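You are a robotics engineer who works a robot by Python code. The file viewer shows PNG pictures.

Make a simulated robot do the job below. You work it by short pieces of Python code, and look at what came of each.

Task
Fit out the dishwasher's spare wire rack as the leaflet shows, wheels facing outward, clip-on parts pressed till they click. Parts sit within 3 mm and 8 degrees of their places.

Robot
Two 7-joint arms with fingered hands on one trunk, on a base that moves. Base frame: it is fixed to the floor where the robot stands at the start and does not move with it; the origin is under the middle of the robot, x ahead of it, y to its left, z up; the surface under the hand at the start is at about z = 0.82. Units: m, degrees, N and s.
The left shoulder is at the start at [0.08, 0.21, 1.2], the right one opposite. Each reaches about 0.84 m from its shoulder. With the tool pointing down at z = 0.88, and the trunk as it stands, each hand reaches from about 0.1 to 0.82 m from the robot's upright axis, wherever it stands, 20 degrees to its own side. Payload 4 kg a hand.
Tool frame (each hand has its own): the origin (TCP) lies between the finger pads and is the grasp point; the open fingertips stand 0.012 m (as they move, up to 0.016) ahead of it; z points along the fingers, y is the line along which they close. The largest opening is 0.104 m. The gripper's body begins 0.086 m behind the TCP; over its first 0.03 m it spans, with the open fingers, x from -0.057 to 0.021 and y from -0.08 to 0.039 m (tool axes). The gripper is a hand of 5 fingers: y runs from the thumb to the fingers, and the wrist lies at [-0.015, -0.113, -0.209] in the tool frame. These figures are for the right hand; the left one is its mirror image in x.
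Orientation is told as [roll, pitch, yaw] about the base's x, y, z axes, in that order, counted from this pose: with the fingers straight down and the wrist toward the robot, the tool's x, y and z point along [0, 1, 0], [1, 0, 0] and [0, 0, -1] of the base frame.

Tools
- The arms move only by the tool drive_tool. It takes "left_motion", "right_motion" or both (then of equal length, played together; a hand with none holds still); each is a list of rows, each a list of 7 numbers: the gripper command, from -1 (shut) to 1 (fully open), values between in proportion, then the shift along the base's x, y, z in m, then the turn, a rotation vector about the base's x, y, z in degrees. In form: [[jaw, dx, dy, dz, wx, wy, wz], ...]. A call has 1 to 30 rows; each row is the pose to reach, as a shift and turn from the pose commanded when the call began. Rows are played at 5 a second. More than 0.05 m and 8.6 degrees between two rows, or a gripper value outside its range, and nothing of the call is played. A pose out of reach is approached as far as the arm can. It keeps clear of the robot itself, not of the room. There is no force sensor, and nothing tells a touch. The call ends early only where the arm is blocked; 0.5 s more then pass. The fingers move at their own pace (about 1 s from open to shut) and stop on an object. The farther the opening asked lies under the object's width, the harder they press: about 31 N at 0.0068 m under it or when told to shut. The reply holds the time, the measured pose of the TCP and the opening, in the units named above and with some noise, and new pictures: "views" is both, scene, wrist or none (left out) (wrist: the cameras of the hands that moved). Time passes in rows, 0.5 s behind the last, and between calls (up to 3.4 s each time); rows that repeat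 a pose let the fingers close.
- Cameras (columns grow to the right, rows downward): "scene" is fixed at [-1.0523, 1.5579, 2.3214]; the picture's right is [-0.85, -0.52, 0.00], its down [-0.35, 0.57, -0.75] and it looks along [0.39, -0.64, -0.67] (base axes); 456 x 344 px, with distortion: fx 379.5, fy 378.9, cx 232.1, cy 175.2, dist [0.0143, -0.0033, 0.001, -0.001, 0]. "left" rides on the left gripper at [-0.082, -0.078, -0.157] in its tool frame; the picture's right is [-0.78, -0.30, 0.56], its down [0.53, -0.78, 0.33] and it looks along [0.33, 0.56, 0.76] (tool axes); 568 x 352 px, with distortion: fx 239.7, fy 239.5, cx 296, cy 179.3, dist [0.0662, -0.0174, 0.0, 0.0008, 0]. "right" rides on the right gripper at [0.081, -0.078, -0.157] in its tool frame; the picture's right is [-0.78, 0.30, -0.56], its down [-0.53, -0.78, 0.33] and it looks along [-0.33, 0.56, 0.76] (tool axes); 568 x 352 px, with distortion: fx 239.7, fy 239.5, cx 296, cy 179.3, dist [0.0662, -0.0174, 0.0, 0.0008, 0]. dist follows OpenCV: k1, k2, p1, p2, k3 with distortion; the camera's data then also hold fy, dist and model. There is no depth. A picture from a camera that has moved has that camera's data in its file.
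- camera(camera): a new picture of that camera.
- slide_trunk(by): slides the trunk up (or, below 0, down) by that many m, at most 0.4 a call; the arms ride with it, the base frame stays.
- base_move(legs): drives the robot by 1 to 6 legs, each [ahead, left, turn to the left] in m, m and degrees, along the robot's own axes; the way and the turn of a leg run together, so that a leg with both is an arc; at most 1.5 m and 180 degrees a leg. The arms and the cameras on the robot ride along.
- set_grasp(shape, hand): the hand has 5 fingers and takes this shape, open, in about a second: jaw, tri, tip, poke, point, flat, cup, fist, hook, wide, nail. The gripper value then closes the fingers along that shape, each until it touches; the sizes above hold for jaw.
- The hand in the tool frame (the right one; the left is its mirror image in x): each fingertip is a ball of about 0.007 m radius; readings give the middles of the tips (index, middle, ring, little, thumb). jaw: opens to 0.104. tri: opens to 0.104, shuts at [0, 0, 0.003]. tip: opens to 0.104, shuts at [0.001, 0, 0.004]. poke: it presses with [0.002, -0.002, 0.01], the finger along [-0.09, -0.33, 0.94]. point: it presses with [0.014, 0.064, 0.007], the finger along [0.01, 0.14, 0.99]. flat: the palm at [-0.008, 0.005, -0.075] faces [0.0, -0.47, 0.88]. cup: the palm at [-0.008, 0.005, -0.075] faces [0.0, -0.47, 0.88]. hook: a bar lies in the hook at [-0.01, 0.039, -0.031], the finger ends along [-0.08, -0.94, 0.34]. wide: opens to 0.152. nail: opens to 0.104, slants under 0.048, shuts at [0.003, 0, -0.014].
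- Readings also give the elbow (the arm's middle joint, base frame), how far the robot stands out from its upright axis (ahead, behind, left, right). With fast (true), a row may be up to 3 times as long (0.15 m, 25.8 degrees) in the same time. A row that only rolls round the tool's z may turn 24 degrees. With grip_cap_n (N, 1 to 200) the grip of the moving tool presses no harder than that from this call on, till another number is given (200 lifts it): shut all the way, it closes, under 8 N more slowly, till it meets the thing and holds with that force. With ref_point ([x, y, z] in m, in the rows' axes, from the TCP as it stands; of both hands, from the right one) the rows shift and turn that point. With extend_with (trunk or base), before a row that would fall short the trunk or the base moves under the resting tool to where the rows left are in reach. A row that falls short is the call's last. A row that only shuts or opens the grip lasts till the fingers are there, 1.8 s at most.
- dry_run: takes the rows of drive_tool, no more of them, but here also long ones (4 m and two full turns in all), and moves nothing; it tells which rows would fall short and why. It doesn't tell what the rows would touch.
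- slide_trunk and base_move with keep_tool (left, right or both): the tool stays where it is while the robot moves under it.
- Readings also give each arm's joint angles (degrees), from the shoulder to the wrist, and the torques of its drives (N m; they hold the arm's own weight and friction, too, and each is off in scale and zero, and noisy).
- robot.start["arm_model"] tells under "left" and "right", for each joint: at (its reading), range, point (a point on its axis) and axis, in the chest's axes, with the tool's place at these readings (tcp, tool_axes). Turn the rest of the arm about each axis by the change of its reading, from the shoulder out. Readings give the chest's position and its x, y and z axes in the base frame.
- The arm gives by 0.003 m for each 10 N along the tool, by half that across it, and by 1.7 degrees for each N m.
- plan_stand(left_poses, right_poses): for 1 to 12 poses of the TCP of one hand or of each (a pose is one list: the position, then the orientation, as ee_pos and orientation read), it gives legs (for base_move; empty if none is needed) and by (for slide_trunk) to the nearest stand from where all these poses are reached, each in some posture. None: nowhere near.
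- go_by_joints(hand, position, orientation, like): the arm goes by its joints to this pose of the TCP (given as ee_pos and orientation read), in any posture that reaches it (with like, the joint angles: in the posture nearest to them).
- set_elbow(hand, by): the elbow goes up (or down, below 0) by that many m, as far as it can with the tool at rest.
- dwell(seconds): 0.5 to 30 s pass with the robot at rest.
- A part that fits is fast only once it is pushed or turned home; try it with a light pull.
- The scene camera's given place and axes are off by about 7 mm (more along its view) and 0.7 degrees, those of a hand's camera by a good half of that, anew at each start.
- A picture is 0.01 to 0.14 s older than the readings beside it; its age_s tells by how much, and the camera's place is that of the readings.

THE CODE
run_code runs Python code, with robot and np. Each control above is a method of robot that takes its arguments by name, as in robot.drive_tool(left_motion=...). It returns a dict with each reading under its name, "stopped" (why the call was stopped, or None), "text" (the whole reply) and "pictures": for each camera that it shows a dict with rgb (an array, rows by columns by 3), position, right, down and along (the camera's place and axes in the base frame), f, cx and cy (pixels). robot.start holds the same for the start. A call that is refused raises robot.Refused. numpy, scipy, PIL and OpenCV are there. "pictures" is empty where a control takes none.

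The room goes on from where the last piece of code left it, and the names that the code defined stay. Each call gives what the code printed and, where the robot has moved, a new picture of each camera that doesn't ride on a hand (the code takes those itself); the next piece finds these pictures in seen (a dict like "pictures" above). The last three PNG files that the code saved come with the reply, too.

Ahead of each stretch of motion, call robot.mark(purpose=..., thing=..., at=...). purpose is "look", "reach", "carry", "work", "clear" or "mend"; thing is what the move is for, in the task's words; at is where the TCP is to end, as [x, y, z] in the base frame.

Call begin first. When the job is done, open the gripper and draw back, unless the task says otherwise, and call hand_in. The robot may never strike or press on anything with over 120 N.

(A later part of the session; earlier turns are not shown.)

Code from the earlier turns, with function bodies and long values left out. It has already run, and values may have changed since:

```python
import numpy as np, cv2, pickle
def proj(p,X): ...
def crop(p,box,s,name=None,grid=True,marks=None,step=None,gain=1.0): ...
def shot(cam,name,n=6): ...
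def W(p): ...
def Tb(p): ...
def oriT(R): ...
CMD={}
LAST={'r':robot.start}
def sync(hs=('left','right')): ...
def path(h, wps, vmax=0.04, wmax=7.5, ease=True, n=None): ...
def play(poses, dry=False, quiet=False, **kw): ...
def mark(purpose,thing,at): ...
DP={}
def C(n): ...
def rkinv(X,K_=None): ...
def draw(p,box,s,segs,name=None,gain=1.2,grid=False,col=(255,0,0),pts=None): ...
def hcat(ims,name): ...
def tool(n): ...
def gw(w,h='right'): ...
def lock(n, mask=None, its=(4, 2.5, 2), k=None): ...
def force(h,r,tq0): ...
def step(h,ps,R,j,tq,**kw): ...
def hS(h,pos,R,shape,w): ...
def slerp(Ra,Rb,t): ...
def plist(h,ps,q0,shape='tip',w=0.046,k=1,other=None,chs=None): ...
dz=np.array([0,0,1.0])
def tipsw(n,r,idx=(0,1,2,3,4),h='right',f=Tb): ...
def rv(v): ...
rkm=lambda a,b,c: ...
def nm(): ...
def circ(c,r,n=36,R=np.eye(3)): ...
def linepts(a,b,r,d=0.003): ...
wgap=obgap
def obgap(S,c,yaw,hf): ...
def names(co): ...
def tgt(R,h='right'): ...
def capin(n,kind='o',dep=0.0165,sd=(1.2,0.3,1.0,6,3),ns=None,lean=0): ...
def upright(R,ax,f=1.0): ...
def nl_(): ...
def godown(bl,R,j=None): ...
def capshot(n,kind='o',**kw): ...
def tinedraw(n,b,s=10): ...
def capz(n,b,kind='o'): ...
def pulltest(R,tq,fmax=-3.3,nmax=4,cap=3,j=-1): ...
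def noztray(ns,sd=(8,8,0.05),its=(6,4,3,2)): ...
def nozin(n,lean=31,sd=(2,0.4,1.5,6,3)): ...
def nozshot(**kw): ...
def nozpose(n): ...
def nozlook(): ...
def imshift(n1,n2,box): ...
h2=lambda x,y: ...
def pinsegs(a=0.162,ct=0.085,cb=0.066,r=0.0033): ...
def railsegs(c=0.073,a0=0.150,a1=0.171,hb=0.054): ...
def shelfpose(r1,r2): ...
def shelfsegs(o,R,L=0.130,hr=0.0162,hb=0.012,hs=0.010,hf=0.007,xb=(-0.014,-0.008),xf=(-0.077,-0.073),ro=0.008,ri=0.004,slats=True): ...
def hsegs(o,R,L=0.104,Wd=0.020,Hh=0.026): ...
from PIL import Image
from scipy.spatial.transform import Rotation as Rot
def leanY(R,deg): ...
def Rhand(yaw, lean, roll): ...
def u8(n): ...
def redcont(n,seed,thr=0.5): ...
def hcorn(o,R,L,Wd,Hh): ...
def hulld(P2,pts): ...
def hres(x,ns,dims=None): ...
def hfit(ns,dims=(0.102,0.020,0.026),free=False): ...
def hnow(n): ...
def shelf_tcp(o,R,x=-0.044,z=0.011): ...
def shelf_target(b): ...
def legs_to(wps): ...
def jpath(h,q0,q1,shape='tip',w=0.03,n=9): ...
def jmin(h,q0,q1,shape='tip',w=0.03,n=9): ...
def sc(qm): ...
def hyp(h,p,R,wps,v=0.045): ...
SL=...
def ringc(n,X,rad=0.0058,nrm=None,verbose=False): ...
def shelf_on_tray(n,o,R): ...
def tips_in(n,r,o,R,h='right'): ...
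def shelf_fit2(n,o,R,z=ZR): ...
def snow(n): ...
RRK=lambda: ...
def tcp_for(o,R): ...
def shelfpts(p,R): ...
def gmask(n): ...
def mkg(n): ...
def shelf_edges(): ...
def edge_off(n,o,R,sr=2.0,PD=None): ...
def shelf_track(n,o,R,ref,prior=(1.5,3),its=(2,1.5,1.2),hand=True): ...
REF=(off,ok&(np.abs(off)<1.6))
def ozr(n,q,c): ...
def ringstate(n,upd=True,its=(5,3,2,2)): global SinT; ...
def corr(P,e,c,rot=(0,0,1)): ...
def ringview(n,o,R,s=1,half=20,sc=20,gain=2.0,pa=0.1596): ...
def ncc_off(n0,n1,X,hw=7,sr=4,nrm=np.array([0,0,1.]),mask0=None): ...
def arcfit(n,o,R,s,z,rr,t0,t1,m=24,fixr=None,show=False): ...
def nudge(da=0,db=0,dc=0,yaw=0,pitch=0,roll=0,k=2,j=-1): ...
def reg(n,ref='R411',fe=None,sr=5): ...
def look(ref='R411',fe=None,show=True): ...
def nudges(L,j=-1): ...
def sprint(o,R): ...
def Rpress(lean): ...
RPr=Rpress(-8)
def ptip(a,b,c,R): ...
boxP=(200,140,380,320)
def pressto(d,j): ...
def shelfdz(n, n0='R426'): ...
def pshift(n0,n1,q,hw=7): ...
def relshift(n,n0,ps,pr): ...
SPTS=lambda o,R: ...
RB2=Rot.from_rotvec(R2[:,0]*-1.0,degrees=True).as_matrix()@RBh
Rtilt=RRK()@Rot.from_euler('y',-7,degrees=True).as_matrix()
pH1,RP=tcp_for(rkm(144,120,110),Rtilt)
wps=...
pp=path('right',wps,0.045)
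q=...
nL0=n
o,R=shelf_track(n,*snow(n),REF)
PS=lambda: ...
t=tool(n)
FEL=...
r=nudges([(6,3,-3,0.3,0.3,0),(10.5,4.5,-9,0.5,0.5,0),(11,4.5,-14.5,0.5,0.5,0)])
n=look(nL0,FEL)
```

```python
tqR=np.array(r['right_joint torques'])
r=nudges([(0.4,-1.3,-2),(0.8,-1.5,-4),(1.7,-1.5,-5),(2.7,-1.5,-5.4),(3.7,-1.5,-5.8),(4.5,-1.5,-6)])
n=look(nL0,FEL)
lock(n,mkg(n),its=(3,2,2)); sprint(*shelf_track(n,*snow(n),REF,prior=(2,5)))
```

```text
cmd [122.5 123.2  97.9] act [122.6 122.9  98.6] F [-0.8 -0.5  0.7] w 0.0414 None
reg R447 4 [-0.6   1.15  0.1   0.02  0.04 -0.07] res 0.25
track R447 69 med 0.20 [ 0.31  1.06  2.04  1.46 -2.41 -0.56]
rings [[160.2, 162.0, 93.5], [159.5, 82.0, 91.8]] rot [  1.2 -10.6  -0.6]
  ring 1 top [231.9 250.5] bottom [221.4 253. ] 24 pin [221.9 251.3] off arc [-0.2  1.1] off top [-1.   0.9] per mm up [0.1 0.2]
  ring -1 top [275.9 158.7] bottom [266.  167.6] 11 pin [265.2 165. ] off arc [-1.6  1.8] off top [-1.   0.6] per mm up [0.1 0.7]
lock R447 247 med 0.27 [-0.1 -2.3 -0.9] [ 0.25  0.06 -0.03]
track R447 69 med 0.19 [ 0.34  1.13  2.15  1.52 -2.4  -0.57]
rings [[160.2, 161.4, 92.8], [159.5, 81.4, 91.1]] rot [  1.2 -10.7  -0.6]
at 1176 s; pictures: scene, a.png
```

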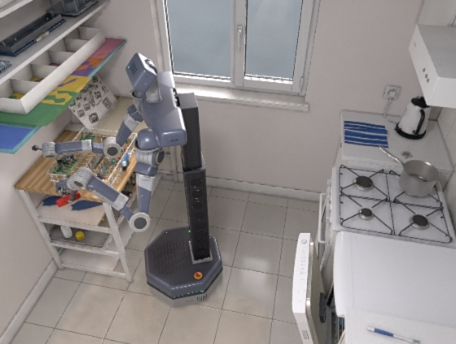

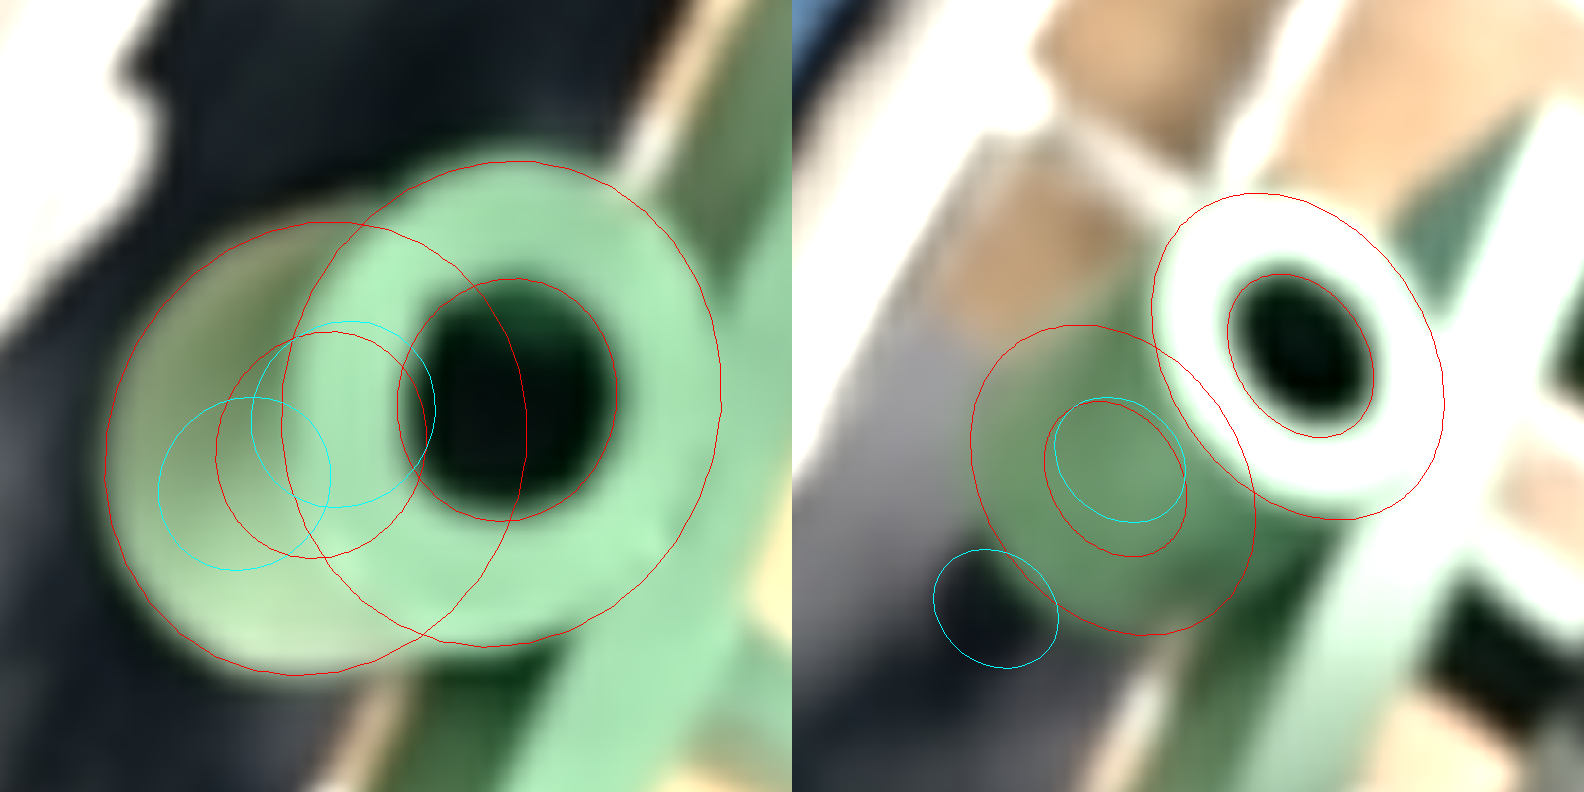

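```python
r=nudges([(0.5,-0.7,0.2),(1.2,-1.1,0),(1.9,-1.2,-0.3)])
n=look(nL0,FEL)
lock(n,mkg(n),its=(3,2,2)); sprint(*shelf_track(n,*snow(n),REF,prior=(2,5)))
```

```text
cmd [124.4 122.   97.6] act [122.  122.7  97.9] F [-1.4  0.7  1.3] w 0.0409 None
reg R448 4 [1.6  1.16 0.08 0.04 0.03 0.01] res 0.53
track R448 73 med 0.19 [-0.07  1.22  2.12  1.27  0.74 -0.28]
rings [[161.0, 161.3, 90.5], [160.6, 81.3, 89.2]] rot [ 0.9 -7.3 -0.4]
  ring 1 top [230.5 251.3] bottom [221.3 254.4] 24 pin [223.5 253.4] off arc [1.  1.1] off top [1.1 0.9] per mm up [0.2 0.3]
  ring -1 top [274.4 159.7] bottom [265.3 168.6] 8 pin [266.5 166.3] off arc [0.  2.7] off top [1.3 1.9] per mm up [0.1 0.6]
lock R448 240 med 0.27 [ 1.7 -3.2 -1. ] [0.31 0.04 0.1 ]
track R448 73 med 0.19 [-0.08  1.25  2.19  1.31  0.81 -0.3 ]
rings [[160.7, 160.6, 89.6], [160.3, 80.6, 88.3]] rot [ 0.9 -7.3 -0.4]
at 1177 s; pictures: scene, a.png
```

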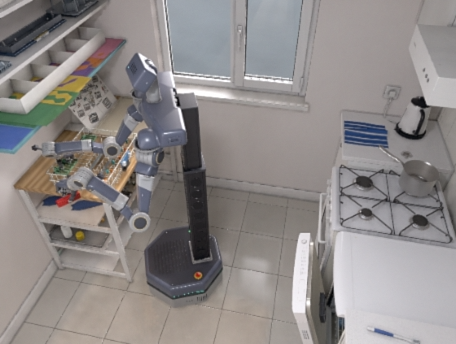

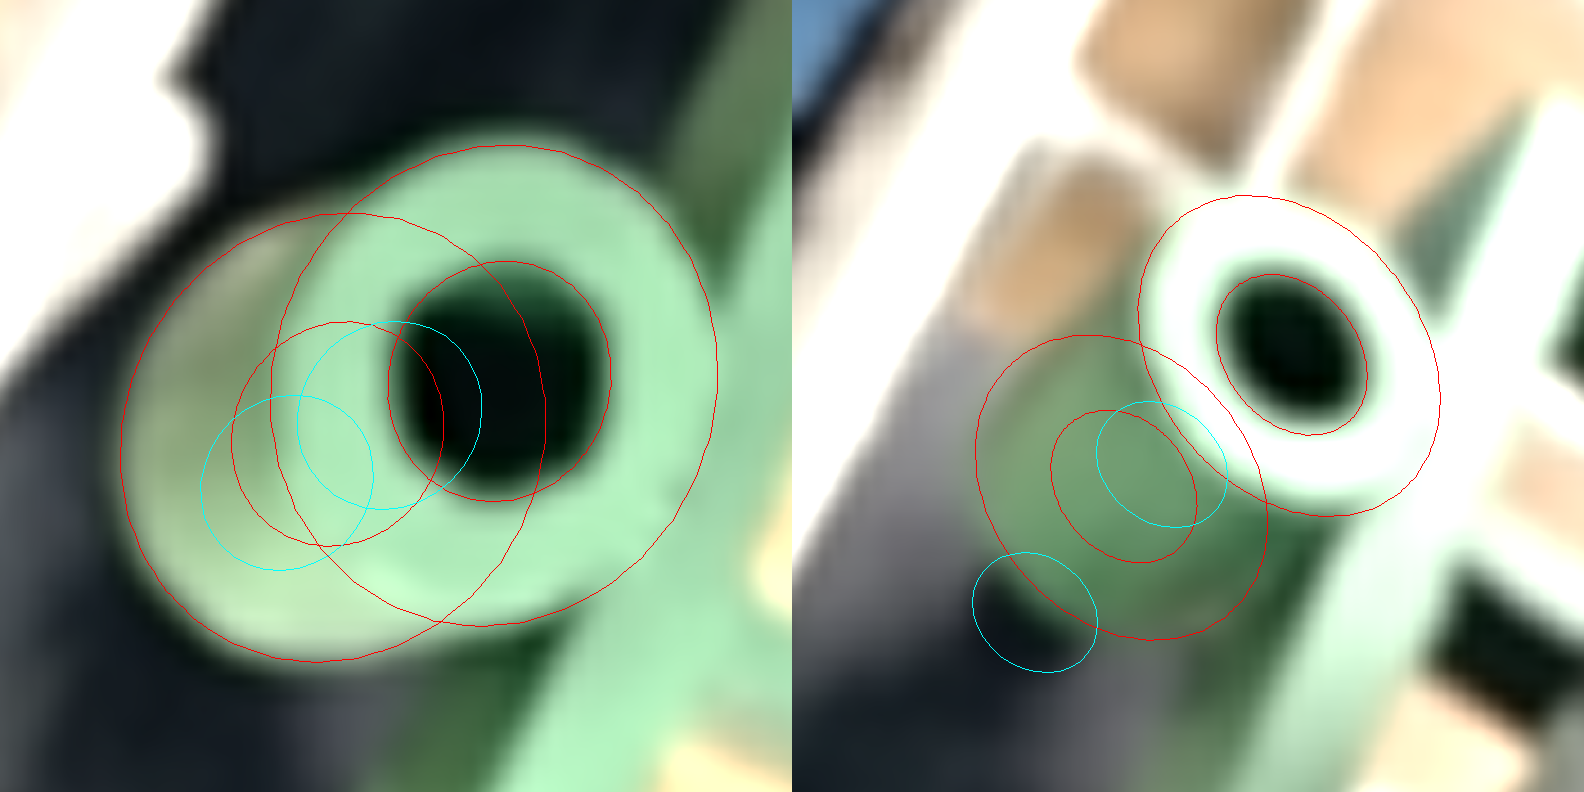

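```python
r=nudges([(-0.3,0,-0.3,0,2,0),(-0.6,0,-1.0,0,4,0),(-0.9,0,-2.2,0,5.8,0),(-1.0,0,-4,0,6.8,0),(-1.0,0,-6.5,0,7.2,0)])
n=look(nL0,FEL)
lock(n,mkg(n),its=(3,2,2)); sprint(*shelf_track(n,*snow(n),REF,prior=(2,5)))
```

```text
cmd [124.9 122.   95.7] act [124.3 121.7  95.7] F [-1.  -0.3  0.3] w 0.0413 None
reg R449 3 [-0.07  1.75  0.58  0.01 -0.    0.3 ] res 0.10
track R449 77 med 0.25 [ 0.3   1.06  2.32  1.42  0.19 -0.25]
rings [[161.1, 161.3, 84.8], [160.8, 81.3, 83.7]] rot [ 0.8 -0.8 -0.2]
  ring 1 top [230.7 250.9] bottom [221.2 254.3] 22 pin [226.4 251.9] off arc [2.4 2.7] off top [2.5 2.3] per mm up [0.2 0.2]
  ring -1 top [274.4 159. ] bottom [264.8 167.9] 15 pin [269.7 163.6] off arc [2.2 6.7] off top [3.  5.6] per mm up [0.2 0.7]
lock R449 215 med 0.27 [ 0.3 -1.9 -0.4] [0.18 0.14 0.12]
track R449 75 med 0.27 [ 0.32  1.08  2.4   1.46  0.2  -0.27]
rings [[161.0, 160.6, 83.9], [160.3, 80.6, 82.9]] rot [ 0.7 -0.7 -0.5]
at 1179 s; pictures: scene, a.png
```

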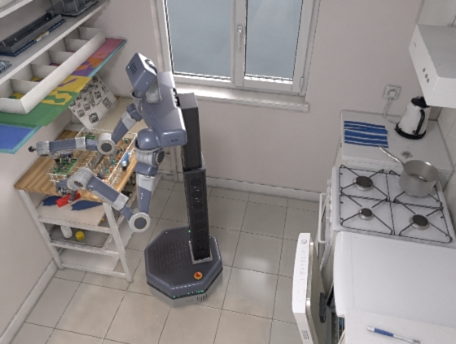

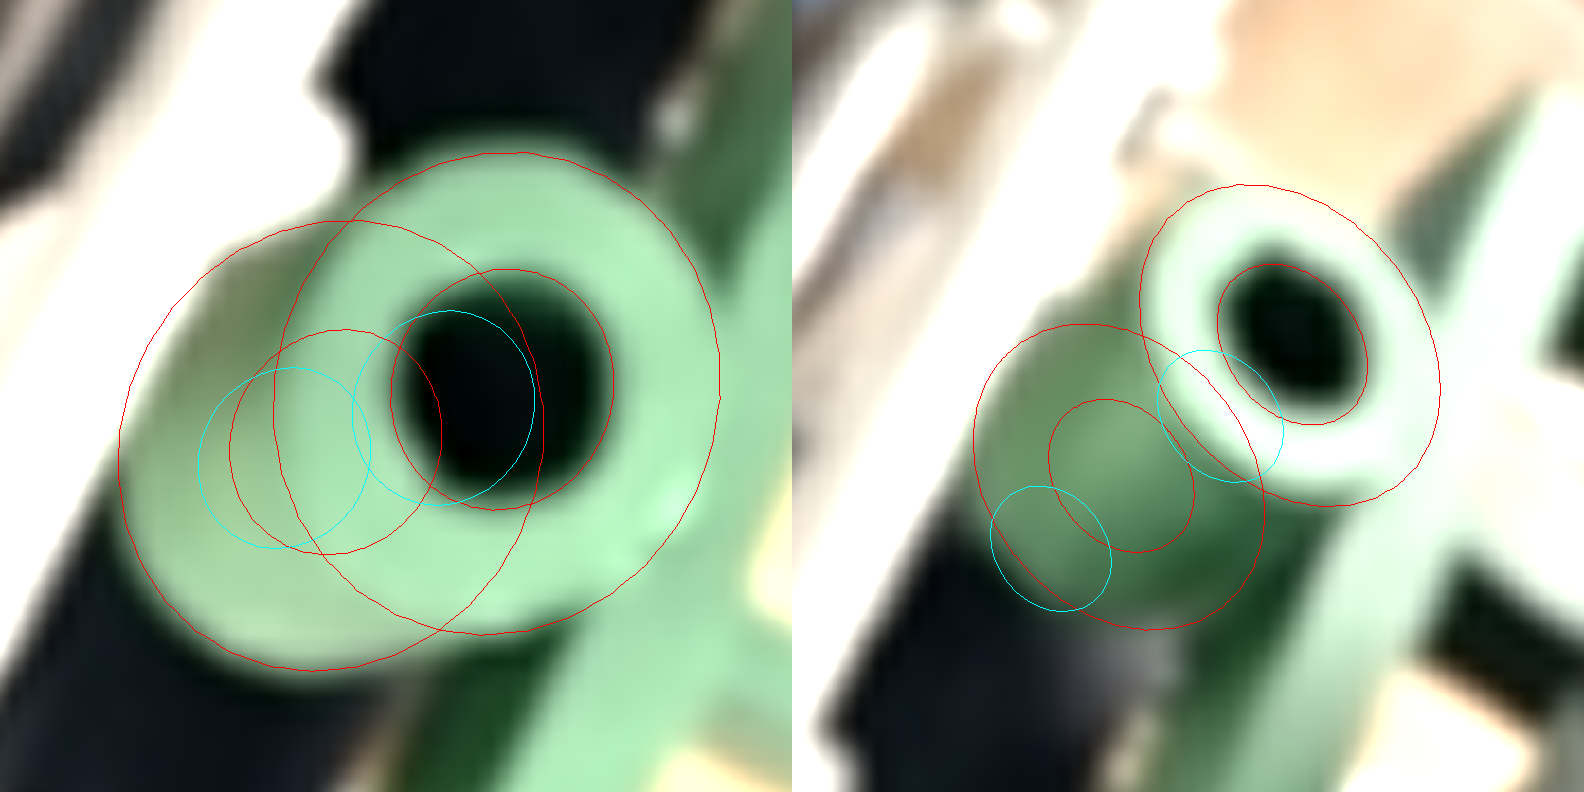

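```python
r=nudges([(-0.2,0,-3),(-0.3,0,-6),(-0.4,0,-8.5),(-0.4,0,-10.5)])
n=look(nL0,FEL)
lock(n,mkg(n),its=(3,2,2)); sprint(*shelf_track(n,*snow(n),REF,prior=(2,5),its=(3.5,2.5,1.5,1.2)))
```

```text
cmd [124.5 122.   85.2] act [123.6 122.2  86.5] F [-2.8 -0.6  2.5] w 0.0413 None
reg R450 4 [ 0.62  0.51 -0.14 -0.41  0.05  0.32] res 0.21
track R450 68 med 0.19 [ 0.29  1.08  3.37  1.42 -1.71 -0.17]
rings [[160.6, 160.6, 76.7], [160.6, 80.6, 76.1]] rot [ 0.4 -2.5  0. ]
  ring 1 top [232.5 251. ] bottom [222.6 253.7] 13 pin [230.9 250.8] off arc [3.9 3.7] off top [3.5 3.5] per mm up [0.3 0.3]
  ring -1 top [276.  158.5] bottom [264.8 165.7] 19 pin [274.7 159.4] off arc [ 5.1 11.1] off top [ 4.1 10.6] per mm up [0.3 0.7]
lock R450 229 med 0.25 [ 0.7 -2.5 -1. ] [0.22 0.05 0.13]
track R450 68 med 0.19 [ 0.29  1.08  3.37  1.42 -1.71 -0.17]
rings [[160.6, 160.7, 76.3], [160.2, 80.7, 75.4]] rot [ 0.7 -2.7 -0.3]
at 1180 s; pictures: scene, a.png
```

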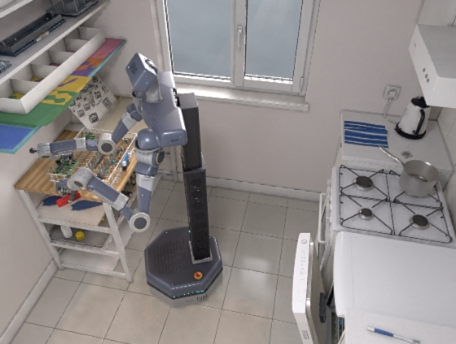

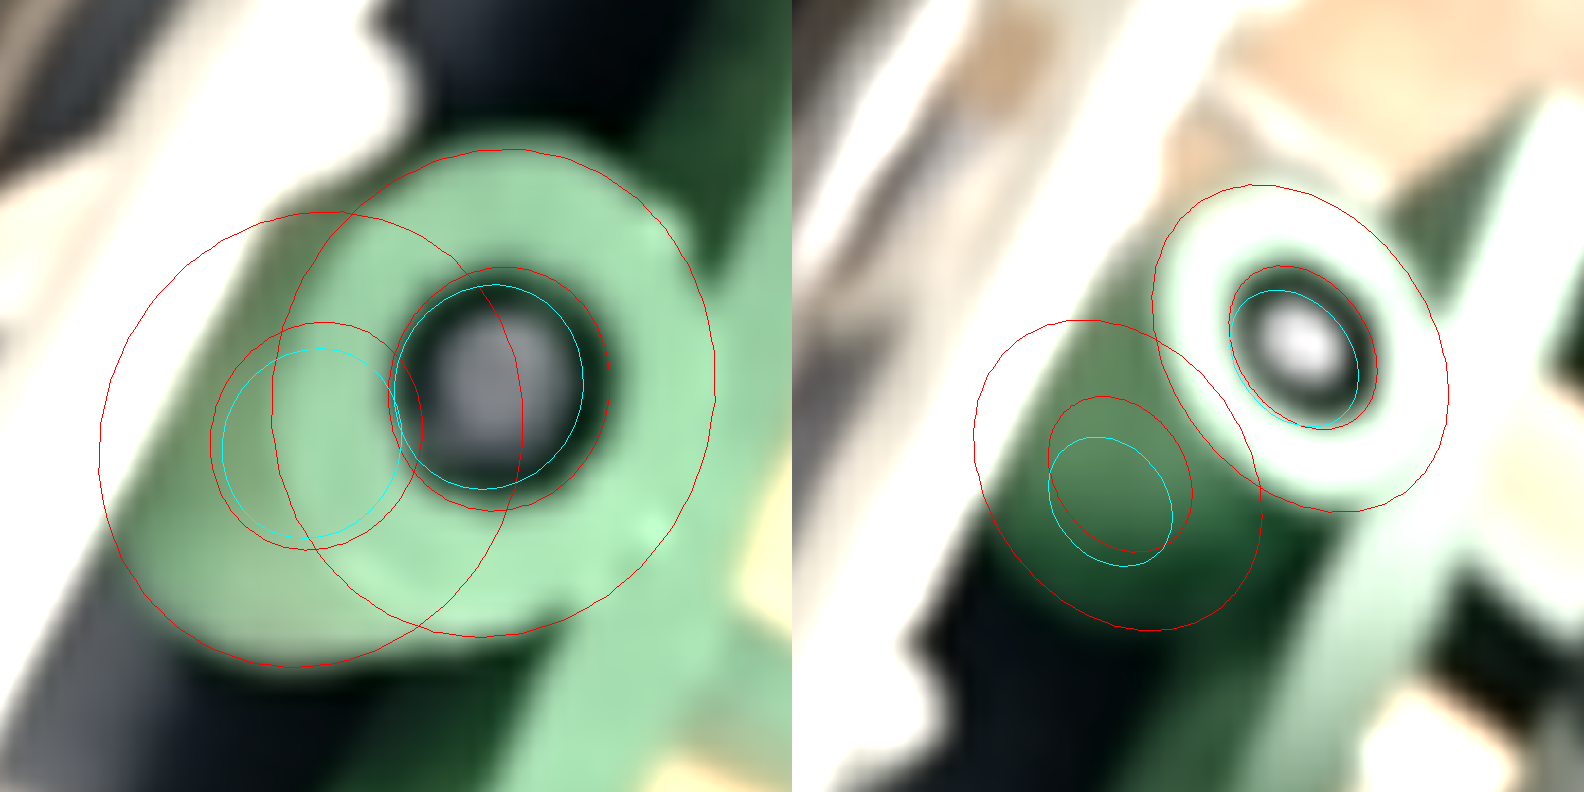

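```python
p,R=CMD['right'][0].copy(),CMD['right'][1].copy(); j46r=gw(0.046,'right')
mark('work','cup shelf',rkm(160,120,98))
lst=[(p+dz*0.002,R,-1),(p+dz*0.002,R,j46r),(p+dz*0.002,R,j46r),(p+dz*0.007,R,j46r),(p+dz*0.018,R,j46r),(p+dz*0.033+rv([0.006,0,0]),slerp(R,RPr,0.5),j46r),(p+dz*0.045+rv([0.016,0,0]),RPr,j46r)]
r=play({'right':lst}); LAST['r']=r
r=robot.set_grasp(shape='tip',hand='right'); sync(); LAST['r']=r
n=nm(); shot('right',n,10); print(n); nL1=n; DP[n]=DP['R450'].copy(); lock(n,mkg(n),its=(4,3,2,2))
oS2,RS2=shelf_track(n,rkm(160,120,74.5),RRK(),REF,prior=(2,5),its=(3.5,2.5,1.5,1.2)); sprint(oS2,RS2)
print('reg-cmd',(rkinv(tool(n)[0])-rkinv(CMD['right'][0]))*1000)
im=draw(C(n),(160,140,340,320),8,list(shelfsegs(oS2,RS2)),'a.png',col=(255,0,0),gain=1.5)
```

```text
t 1181.7 stopped None base [0.0034, 0.4464, 43.9] chest [0.0051, 0.4508, 1.2879]
  right uvz [0.8039 0.4276 0.9504] ori [  8.3  -0.1 -88.4] err [ 1.2  1.1 -0.2] [-0.1 -0.3 -0.1] w 0.046 elb [0.492 0.404 1.091] 
    q [-12.3, 52.8, 11.9, 47.0, -47.7, -106.6, 110.5] tq [1.16, 16.88, -2.12, 3.49, -0.95, -0.27, 0.15]
R451
lock R451 185 med 0.17 [ 1.  -2.6 -1.4] [0.2  0.13 0.08]
track R451 65 med 0.16 [ 0.19  0.08  0.43  0.43 -0.55 -0.09]
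rings [[160.3, 160.1, 75.6], [160.2, 80.1, 75.0]] rot [ 0.4 -0.5 -0.1]
reg-cmd [ 0.96071662 -2.59010766 -1.36856069]
at 1187 s; pictures: scene, a.png
```

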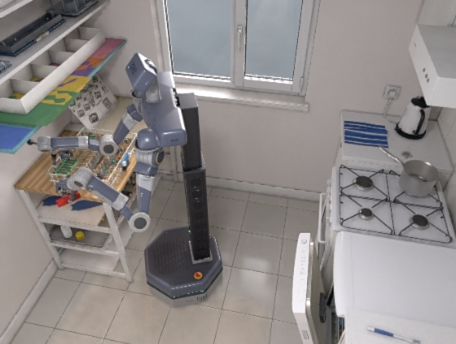

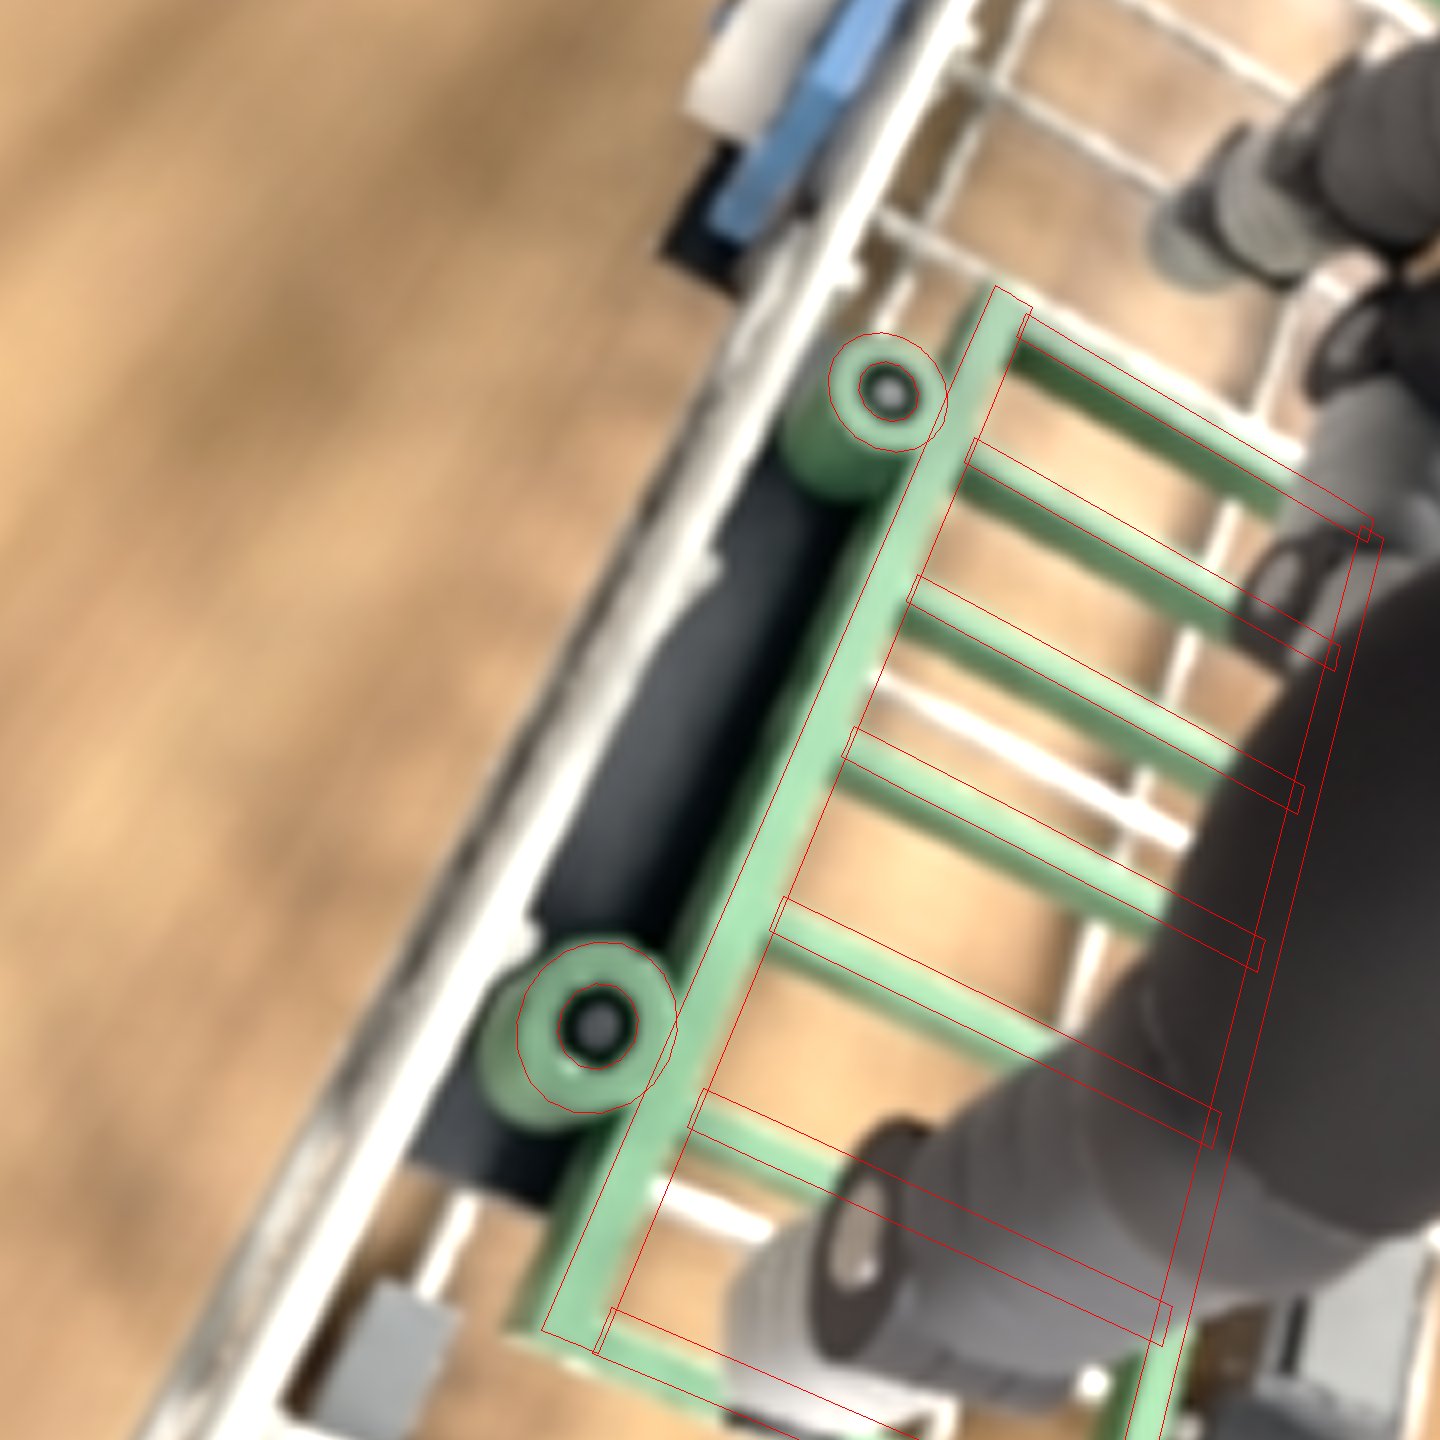

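```python
j55=gw(0.0555,'right')
pp=path('right',[(ptip(152,122.5,118,RPr),RPr,gw(0.065,'right')),(ptip(159,122.7,104,RPr),RPr,j55)],0.008)
r=play({'right':pp},grip_cap_n=31); LAST['r']=r
n=nm(); shot('right',n,10); print(n); nL2=n; DP[n]=DP[nL1].copy(); lock(n,mkg(n),its=(4,3,2,2))
tipsw(n,r,(0,4),f=rkinv)
im=draw(C(n),boxP,8,list(shelfsegs(oS2,RS2)),'a.png',col=(255,0,0),gain=1.5)
```

```text
t 1190.2 stopped None base [0.0034, 0.4464, 43.9] chest [0.0051, 0.4507, 1.2879]
  right uvz [0.8205 0.4254 0.9263] ori [  8.   -0.1 -88.3] err [-0.1 -1.8 -1.9] [-0.1 -0.   0. ] w 0.0495 elb [0.505 0.403 1.102] 
    q [-10.3, 55.6, 12.3, 37.2, -47.1, -101.0, 114.2] tq [0.74, 17.09, -2.72, 3.57, -0.99, -0.23, 0.2]
R452
lock R452 191 med 0.22 [ 0.4 -3.1 -2. ] [ 0.24  0.1  -0.01]
[[159.9, 88.7, 100.7], [159.6, 152.2, 102.7]]
at 1190 s; pictures: scene, a.png
```

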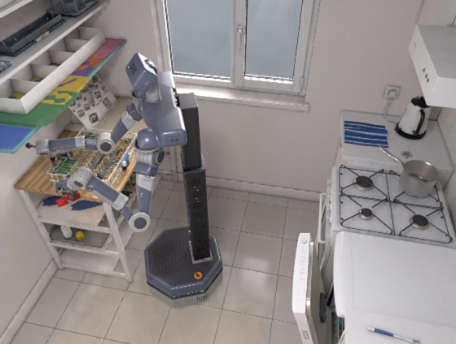

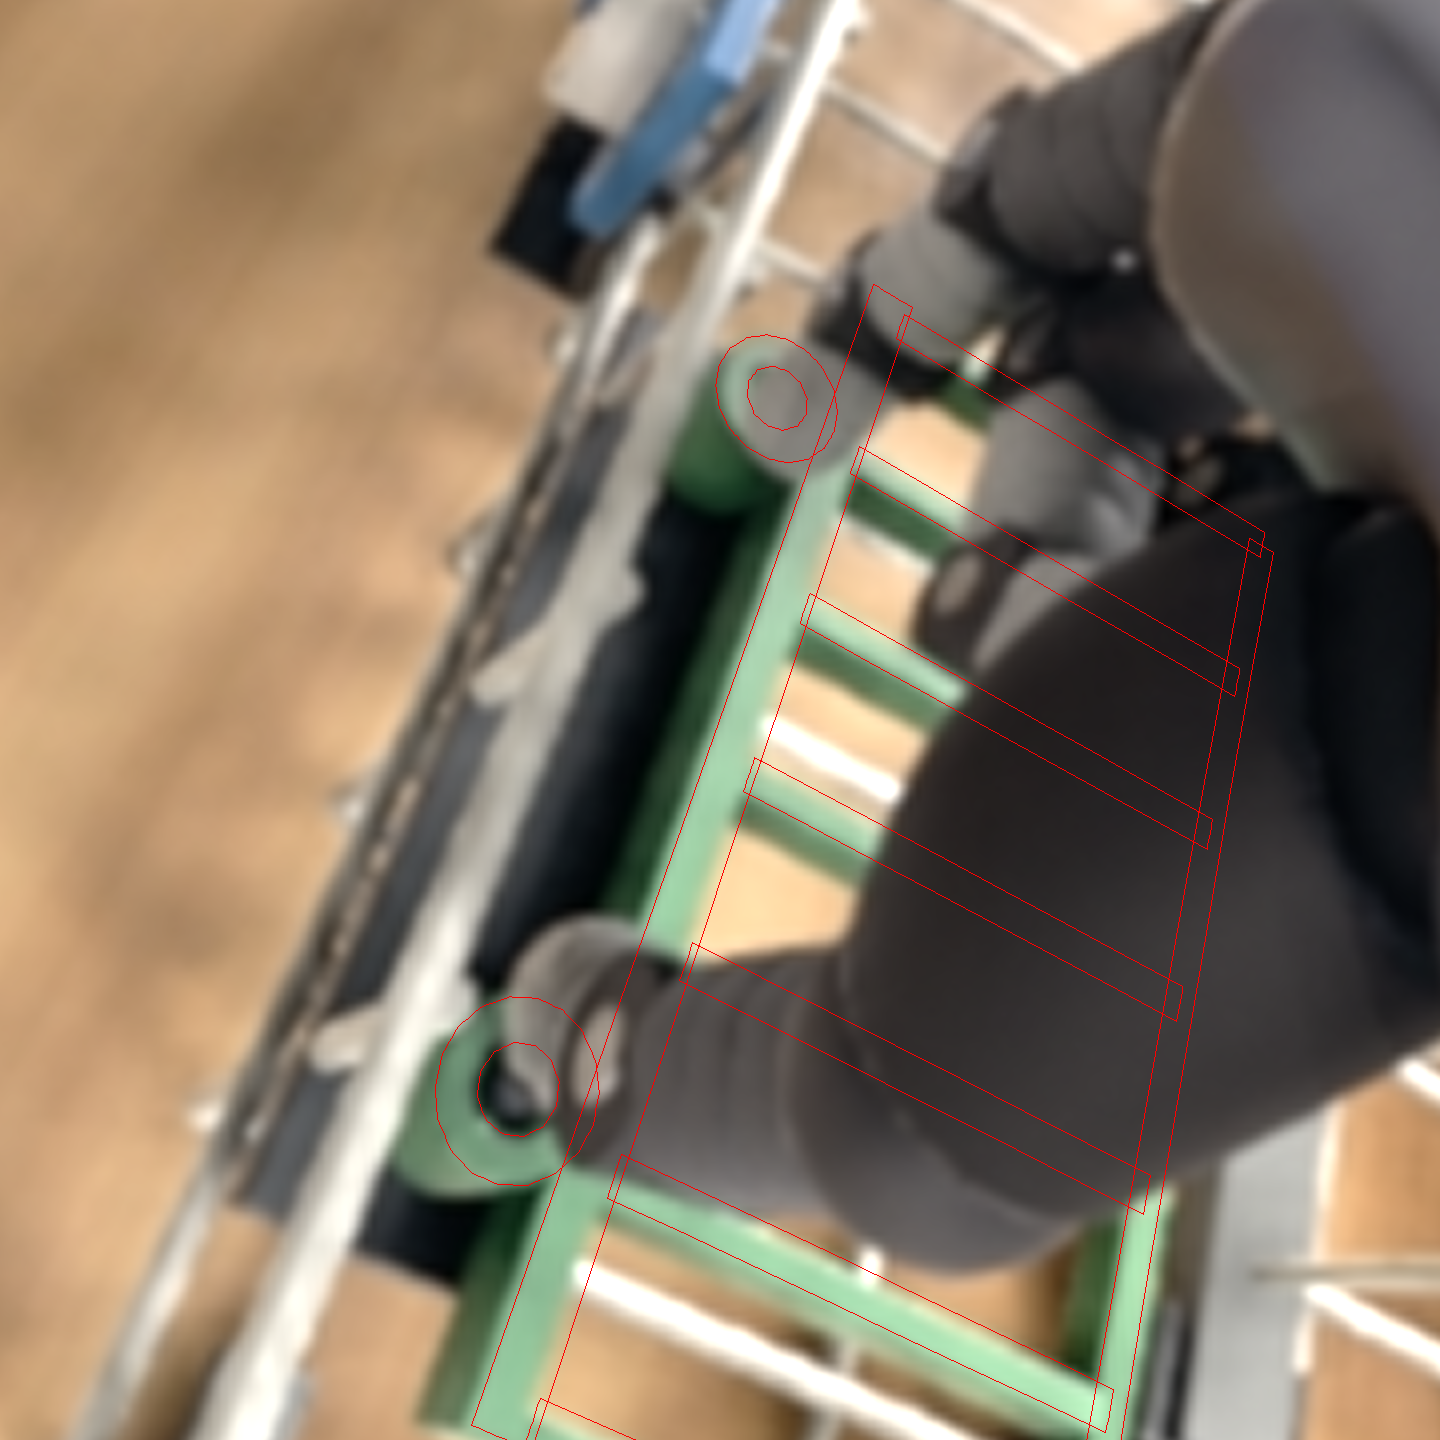

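```python
tqR=np.array(r['right_joint torques']); pP=CMD['right'][0]+rv([0.0003,-0.0004,0])
def pressL(ds):
    r=step('right',[pP-dz*d/1000 for d in ds],RPr,j55,tqR); LAST['r']=r
    n=nm(); shot('right',n,6); DP[n]=DP[nL2].copy(); lock(n,mkg(n),its=(4,3,2,2)); tipsw(n,r,(0,4),f=rkinv)
    relshift(n,nL2,SPTS(oS2,RS2),[rkm(174,160,110),rkm(174,120,100),rkm(160,-80,90)])
    return n,r
n,r=pressL((3,6,9))
if force('right',r,tqR)[2]<14: n,r=pressL((13,17,20))
im=draw(C(n),boxP,8,list(shelfsegs(oS2,RS2)),'a.png',col=(255,0,0),gain=1.5)
```

```text
cmd [158.8 121.9  98.8] act [158.7 121.3 103.9] F [-1.  -0.2  9. ] w 0.0546 0.0125 None
lock R453 203 med 0.24 [ 0.7 -2.  -1.5] [ 0.22  0.13 -0.02]
[[160.6, 84.1, 97.6], [159.8, 155.5, 99.1]]
   shelf [[1.7, -0.2], [1.6, -0.4], [2.4, 0.6]] rack [[1.4, -0.7], [1.2, -0.4], [1.9, -1.8]]
cmd [158.8 121.9  87.8] act [159.6 121.1 103.5] F [-2.7  0.3 26.5] w 0.0562 0.0125 None
lock R454 204 med 0.24 [ 0.3 -2.  -1.5] [0.33 0.17 0.13]
[[161.0, 84.0, 97.0], [158.8, 155.0, 98.9]]
   shelf [[2.6, -0.1], [2.5, -0.2], [3.6, 0.9]] rack [[2.1, 0.1], [2.0, 0.1], [2.6, -2.2]]
at 1192 s; pictures: scene, a.png
```

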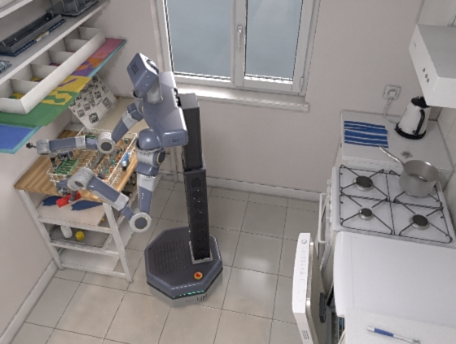

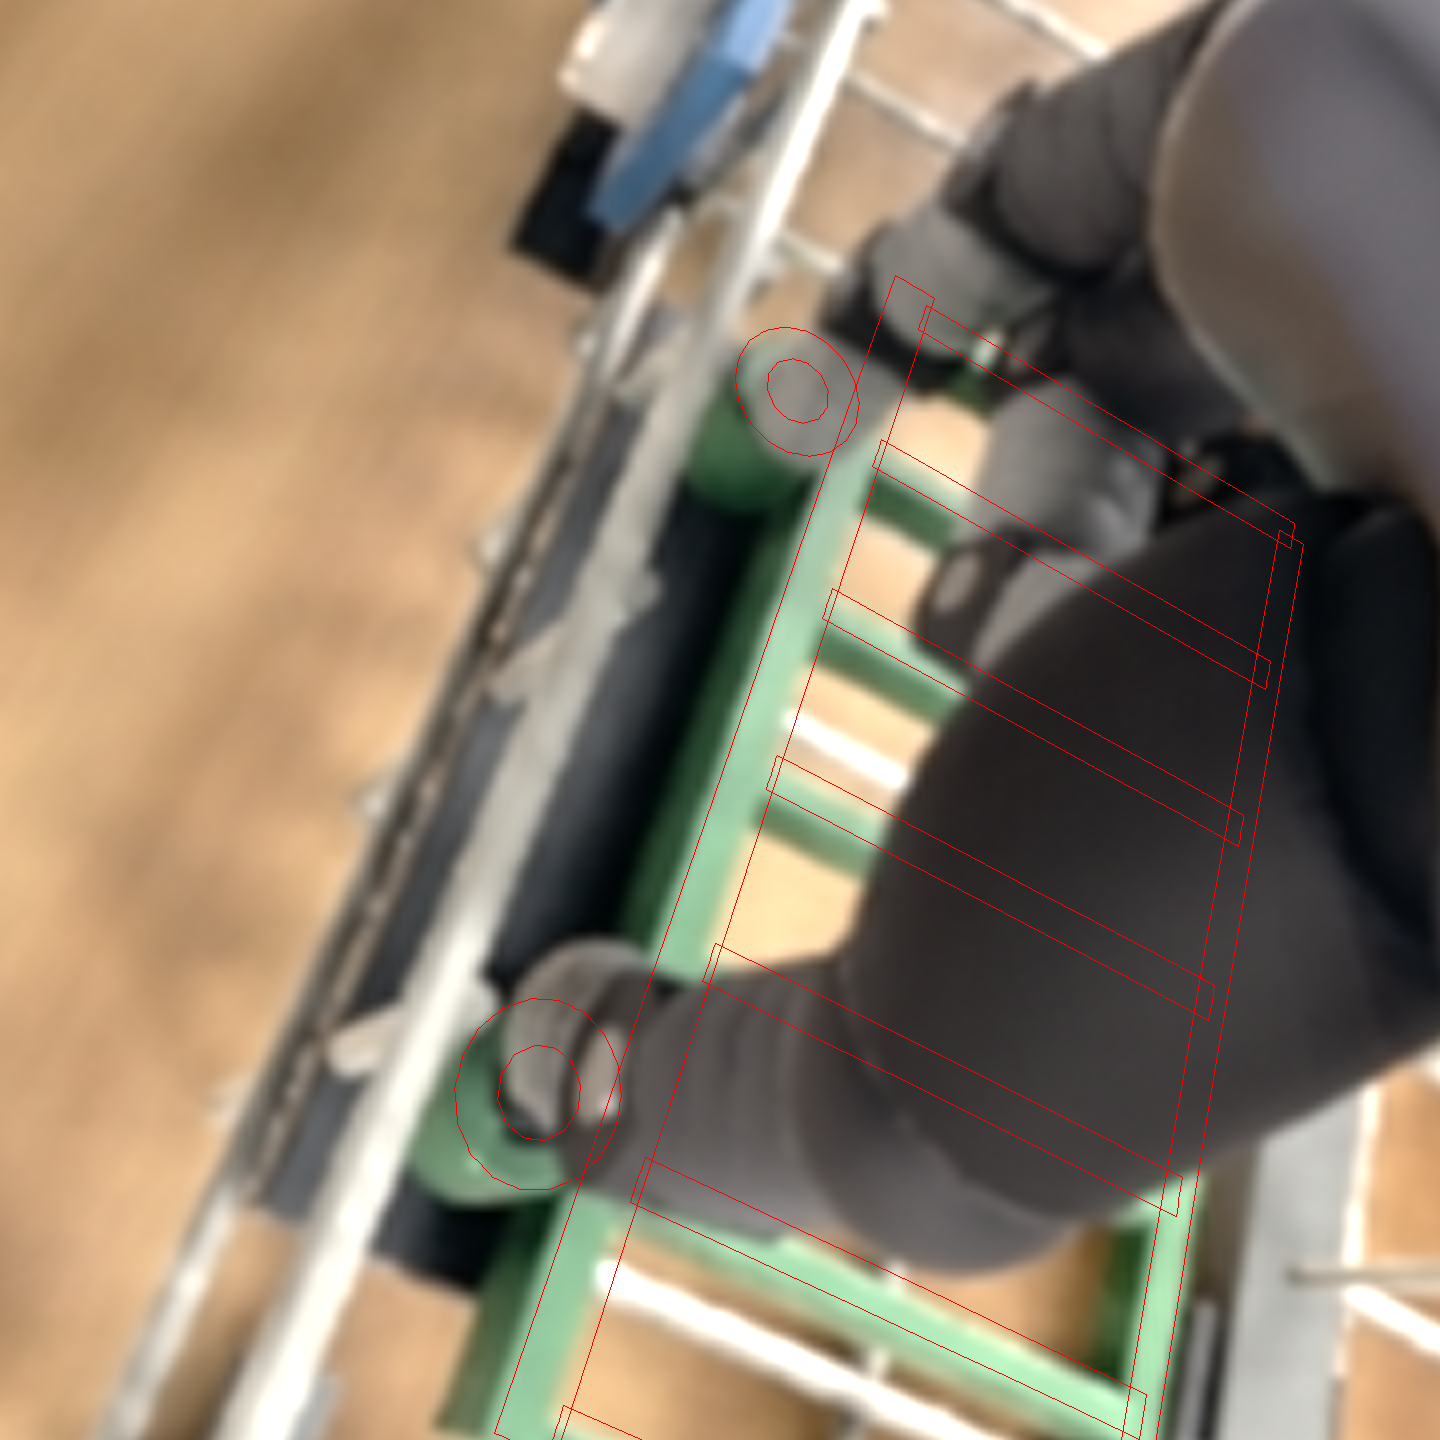

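```python
print(wgap(hS('right',ptip(160,120,87,RPr),RPr,'tip',0.104)))
pQ=ptip(160.0,122.4,88.5,RPr)
lst=[(pP-dz*0.010,RPr,j55),(pP-dz*0.001,RPr,j55),(pP+dz*0.004,RPr,j55),(pP+dz*0.005,RPr,1),(pP+dz*0.003,RPr,1),(pQ+dz*0.011,RPr,1)]
r=play({'right':lst}); LAST['r']=r
n=nm(); shot('right',n,6); DP[n]=DP[nL2].copy(); lock(n,mkg(n),its=(4,3,2,2)); tipsw(n,r,(0,4),f=rkinv)
im=draw(C(n),(200,140,380,330),7,list(shelfsegs(oS2,RS2)),'a.png',col=(255,0,0),gain=1.5)
```

```text
(np.float64(4.0), 14, [176.0, 48.0, 112.0])
t 1193.7 stopped None base [0.0034, 0.4464, 43.9] chest [0.0055, 0.4511, 1.2866]
  right uvz [0.8226 0.4254 0.9213] ori [  8.   -0.1 -88.4] err [ 1.  -1.5 -2.4] [-0.1 -0.  -0.1] w 0.0939 elb [0.505 0.402 1.101] 
    q [-10.0, 55.7, 12.2, 36.3, -46.9, -100.4, 114.6] tq [0.48, 16.48, -2.43, 3.81, -0.97, -0.27, 0.19]
lock R455 198 med 0.25 [ 1.2 -1.8 -2. ] [0.29 0.06 0.03]
[[161.1, 64.8, 97.6], [160.8, 177.1, 100.6]]
at 1195 s; pictures: scene, a.png
```

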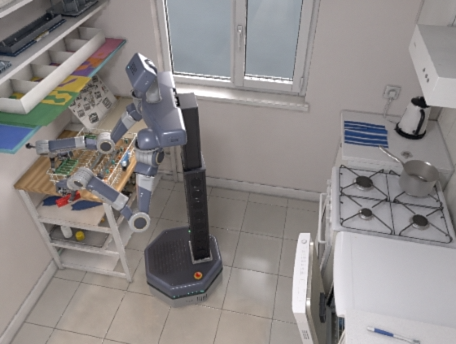

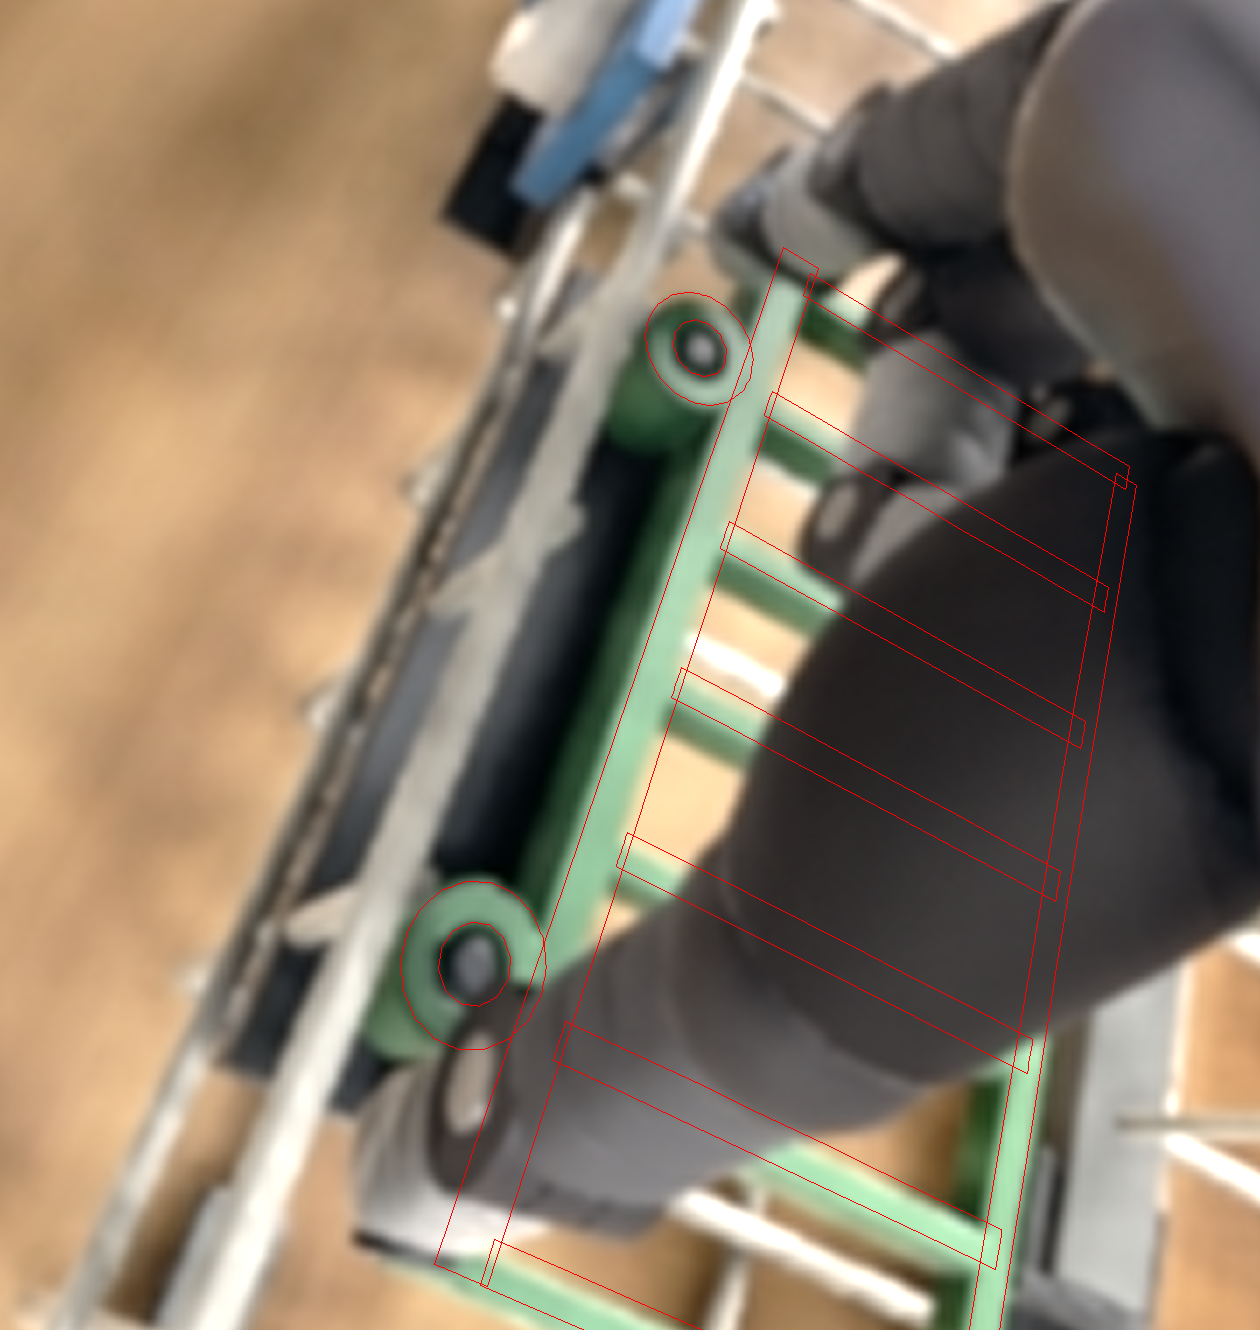

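```python
tqR=np.array(r['right_joint torques'])
pQ=CMD['right'][0]+rv([-0.0003,-0.0009,-0.011])
r=step('right',[pQ+dz*0.007,pQ+dz*0.003,pQ],RPr,1,tqR); LAST['r']=r
if force('right',r,tqR)[2]<4:
    r=step('right',[pQ,pQ],RPr,-1,tqR,grip_cap_n=3); LAST['r']=r
    n=nm(); shot('right',n,10); DP[n]=DP[nL2].copy(); lock(n,mkg(n),its=(4,3,2,2)); tipsw(n,r,(0,4),f=rkinv); nP0=n
    RP2=[rkm(174,160,110),rkm(174,120,100),rkm(174,80,110)]
    tq2=np.array(r['right_joint torques'])
    for d in (1.5,3.0,4.4):
        r=step('right',[pQ+dz*d/1000],RPr,-1,tq2); LAST['r']=r
        n=nm(); shot('right',n,6); relshift(n,nP0,SPTS(oS2,RS2),RP2)
        if force('right',r,tq2)[2]<-3.0: break
    hcat([crop(C(k),(240,160,340,300),7,grid=False,gain=1.7) for k in (nP0,n)],'a.png')
```

```text
cmd [159.2 121.1  92.3] act [159.2 120.5  91.5] F [ 0.3 -0.3  0.4] w 0.0939 0.0125 None
cmd [159.2 121.1  92.3] act [159.1 121.3  91.9] F [-0.1  1.7  1.1] w 0.0943 0.0125 None
lock R456 201 med 0.23 [ 0.6 -3.3 -0.9] [0.28 0.04 0.07]
[[159.9, 65.4, 87.0], [160.6, 173.5, 88.7]]
cmd [159.2 121.1  93.8] act [158.6 120.2  92.5] F [ 0.2 -0.4 -2.5] w 0.0943 0.0125 None
   shelf [[-0.2, 0.6], [-0.2, 0.6], [-0.4, 0.1]] rack [[-0.1, 0.5], [-0.2, 0.7], [-0.1, 0.4]]
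cmd [159.2 121.1  95.3] act [160.1 120.4  95.2] F [ 0.4 -0.6 -4.1] w 0.0943 0.0125 None
   shelf [[-0.7, 0.9], [-0.8, 1.4], [-1.2, 0.0]] rack [[-0.4, 0.9], [-0.8, 1.6], [-0.2, 0.6]]
at 1200 s; pictures: scene, a.png
```

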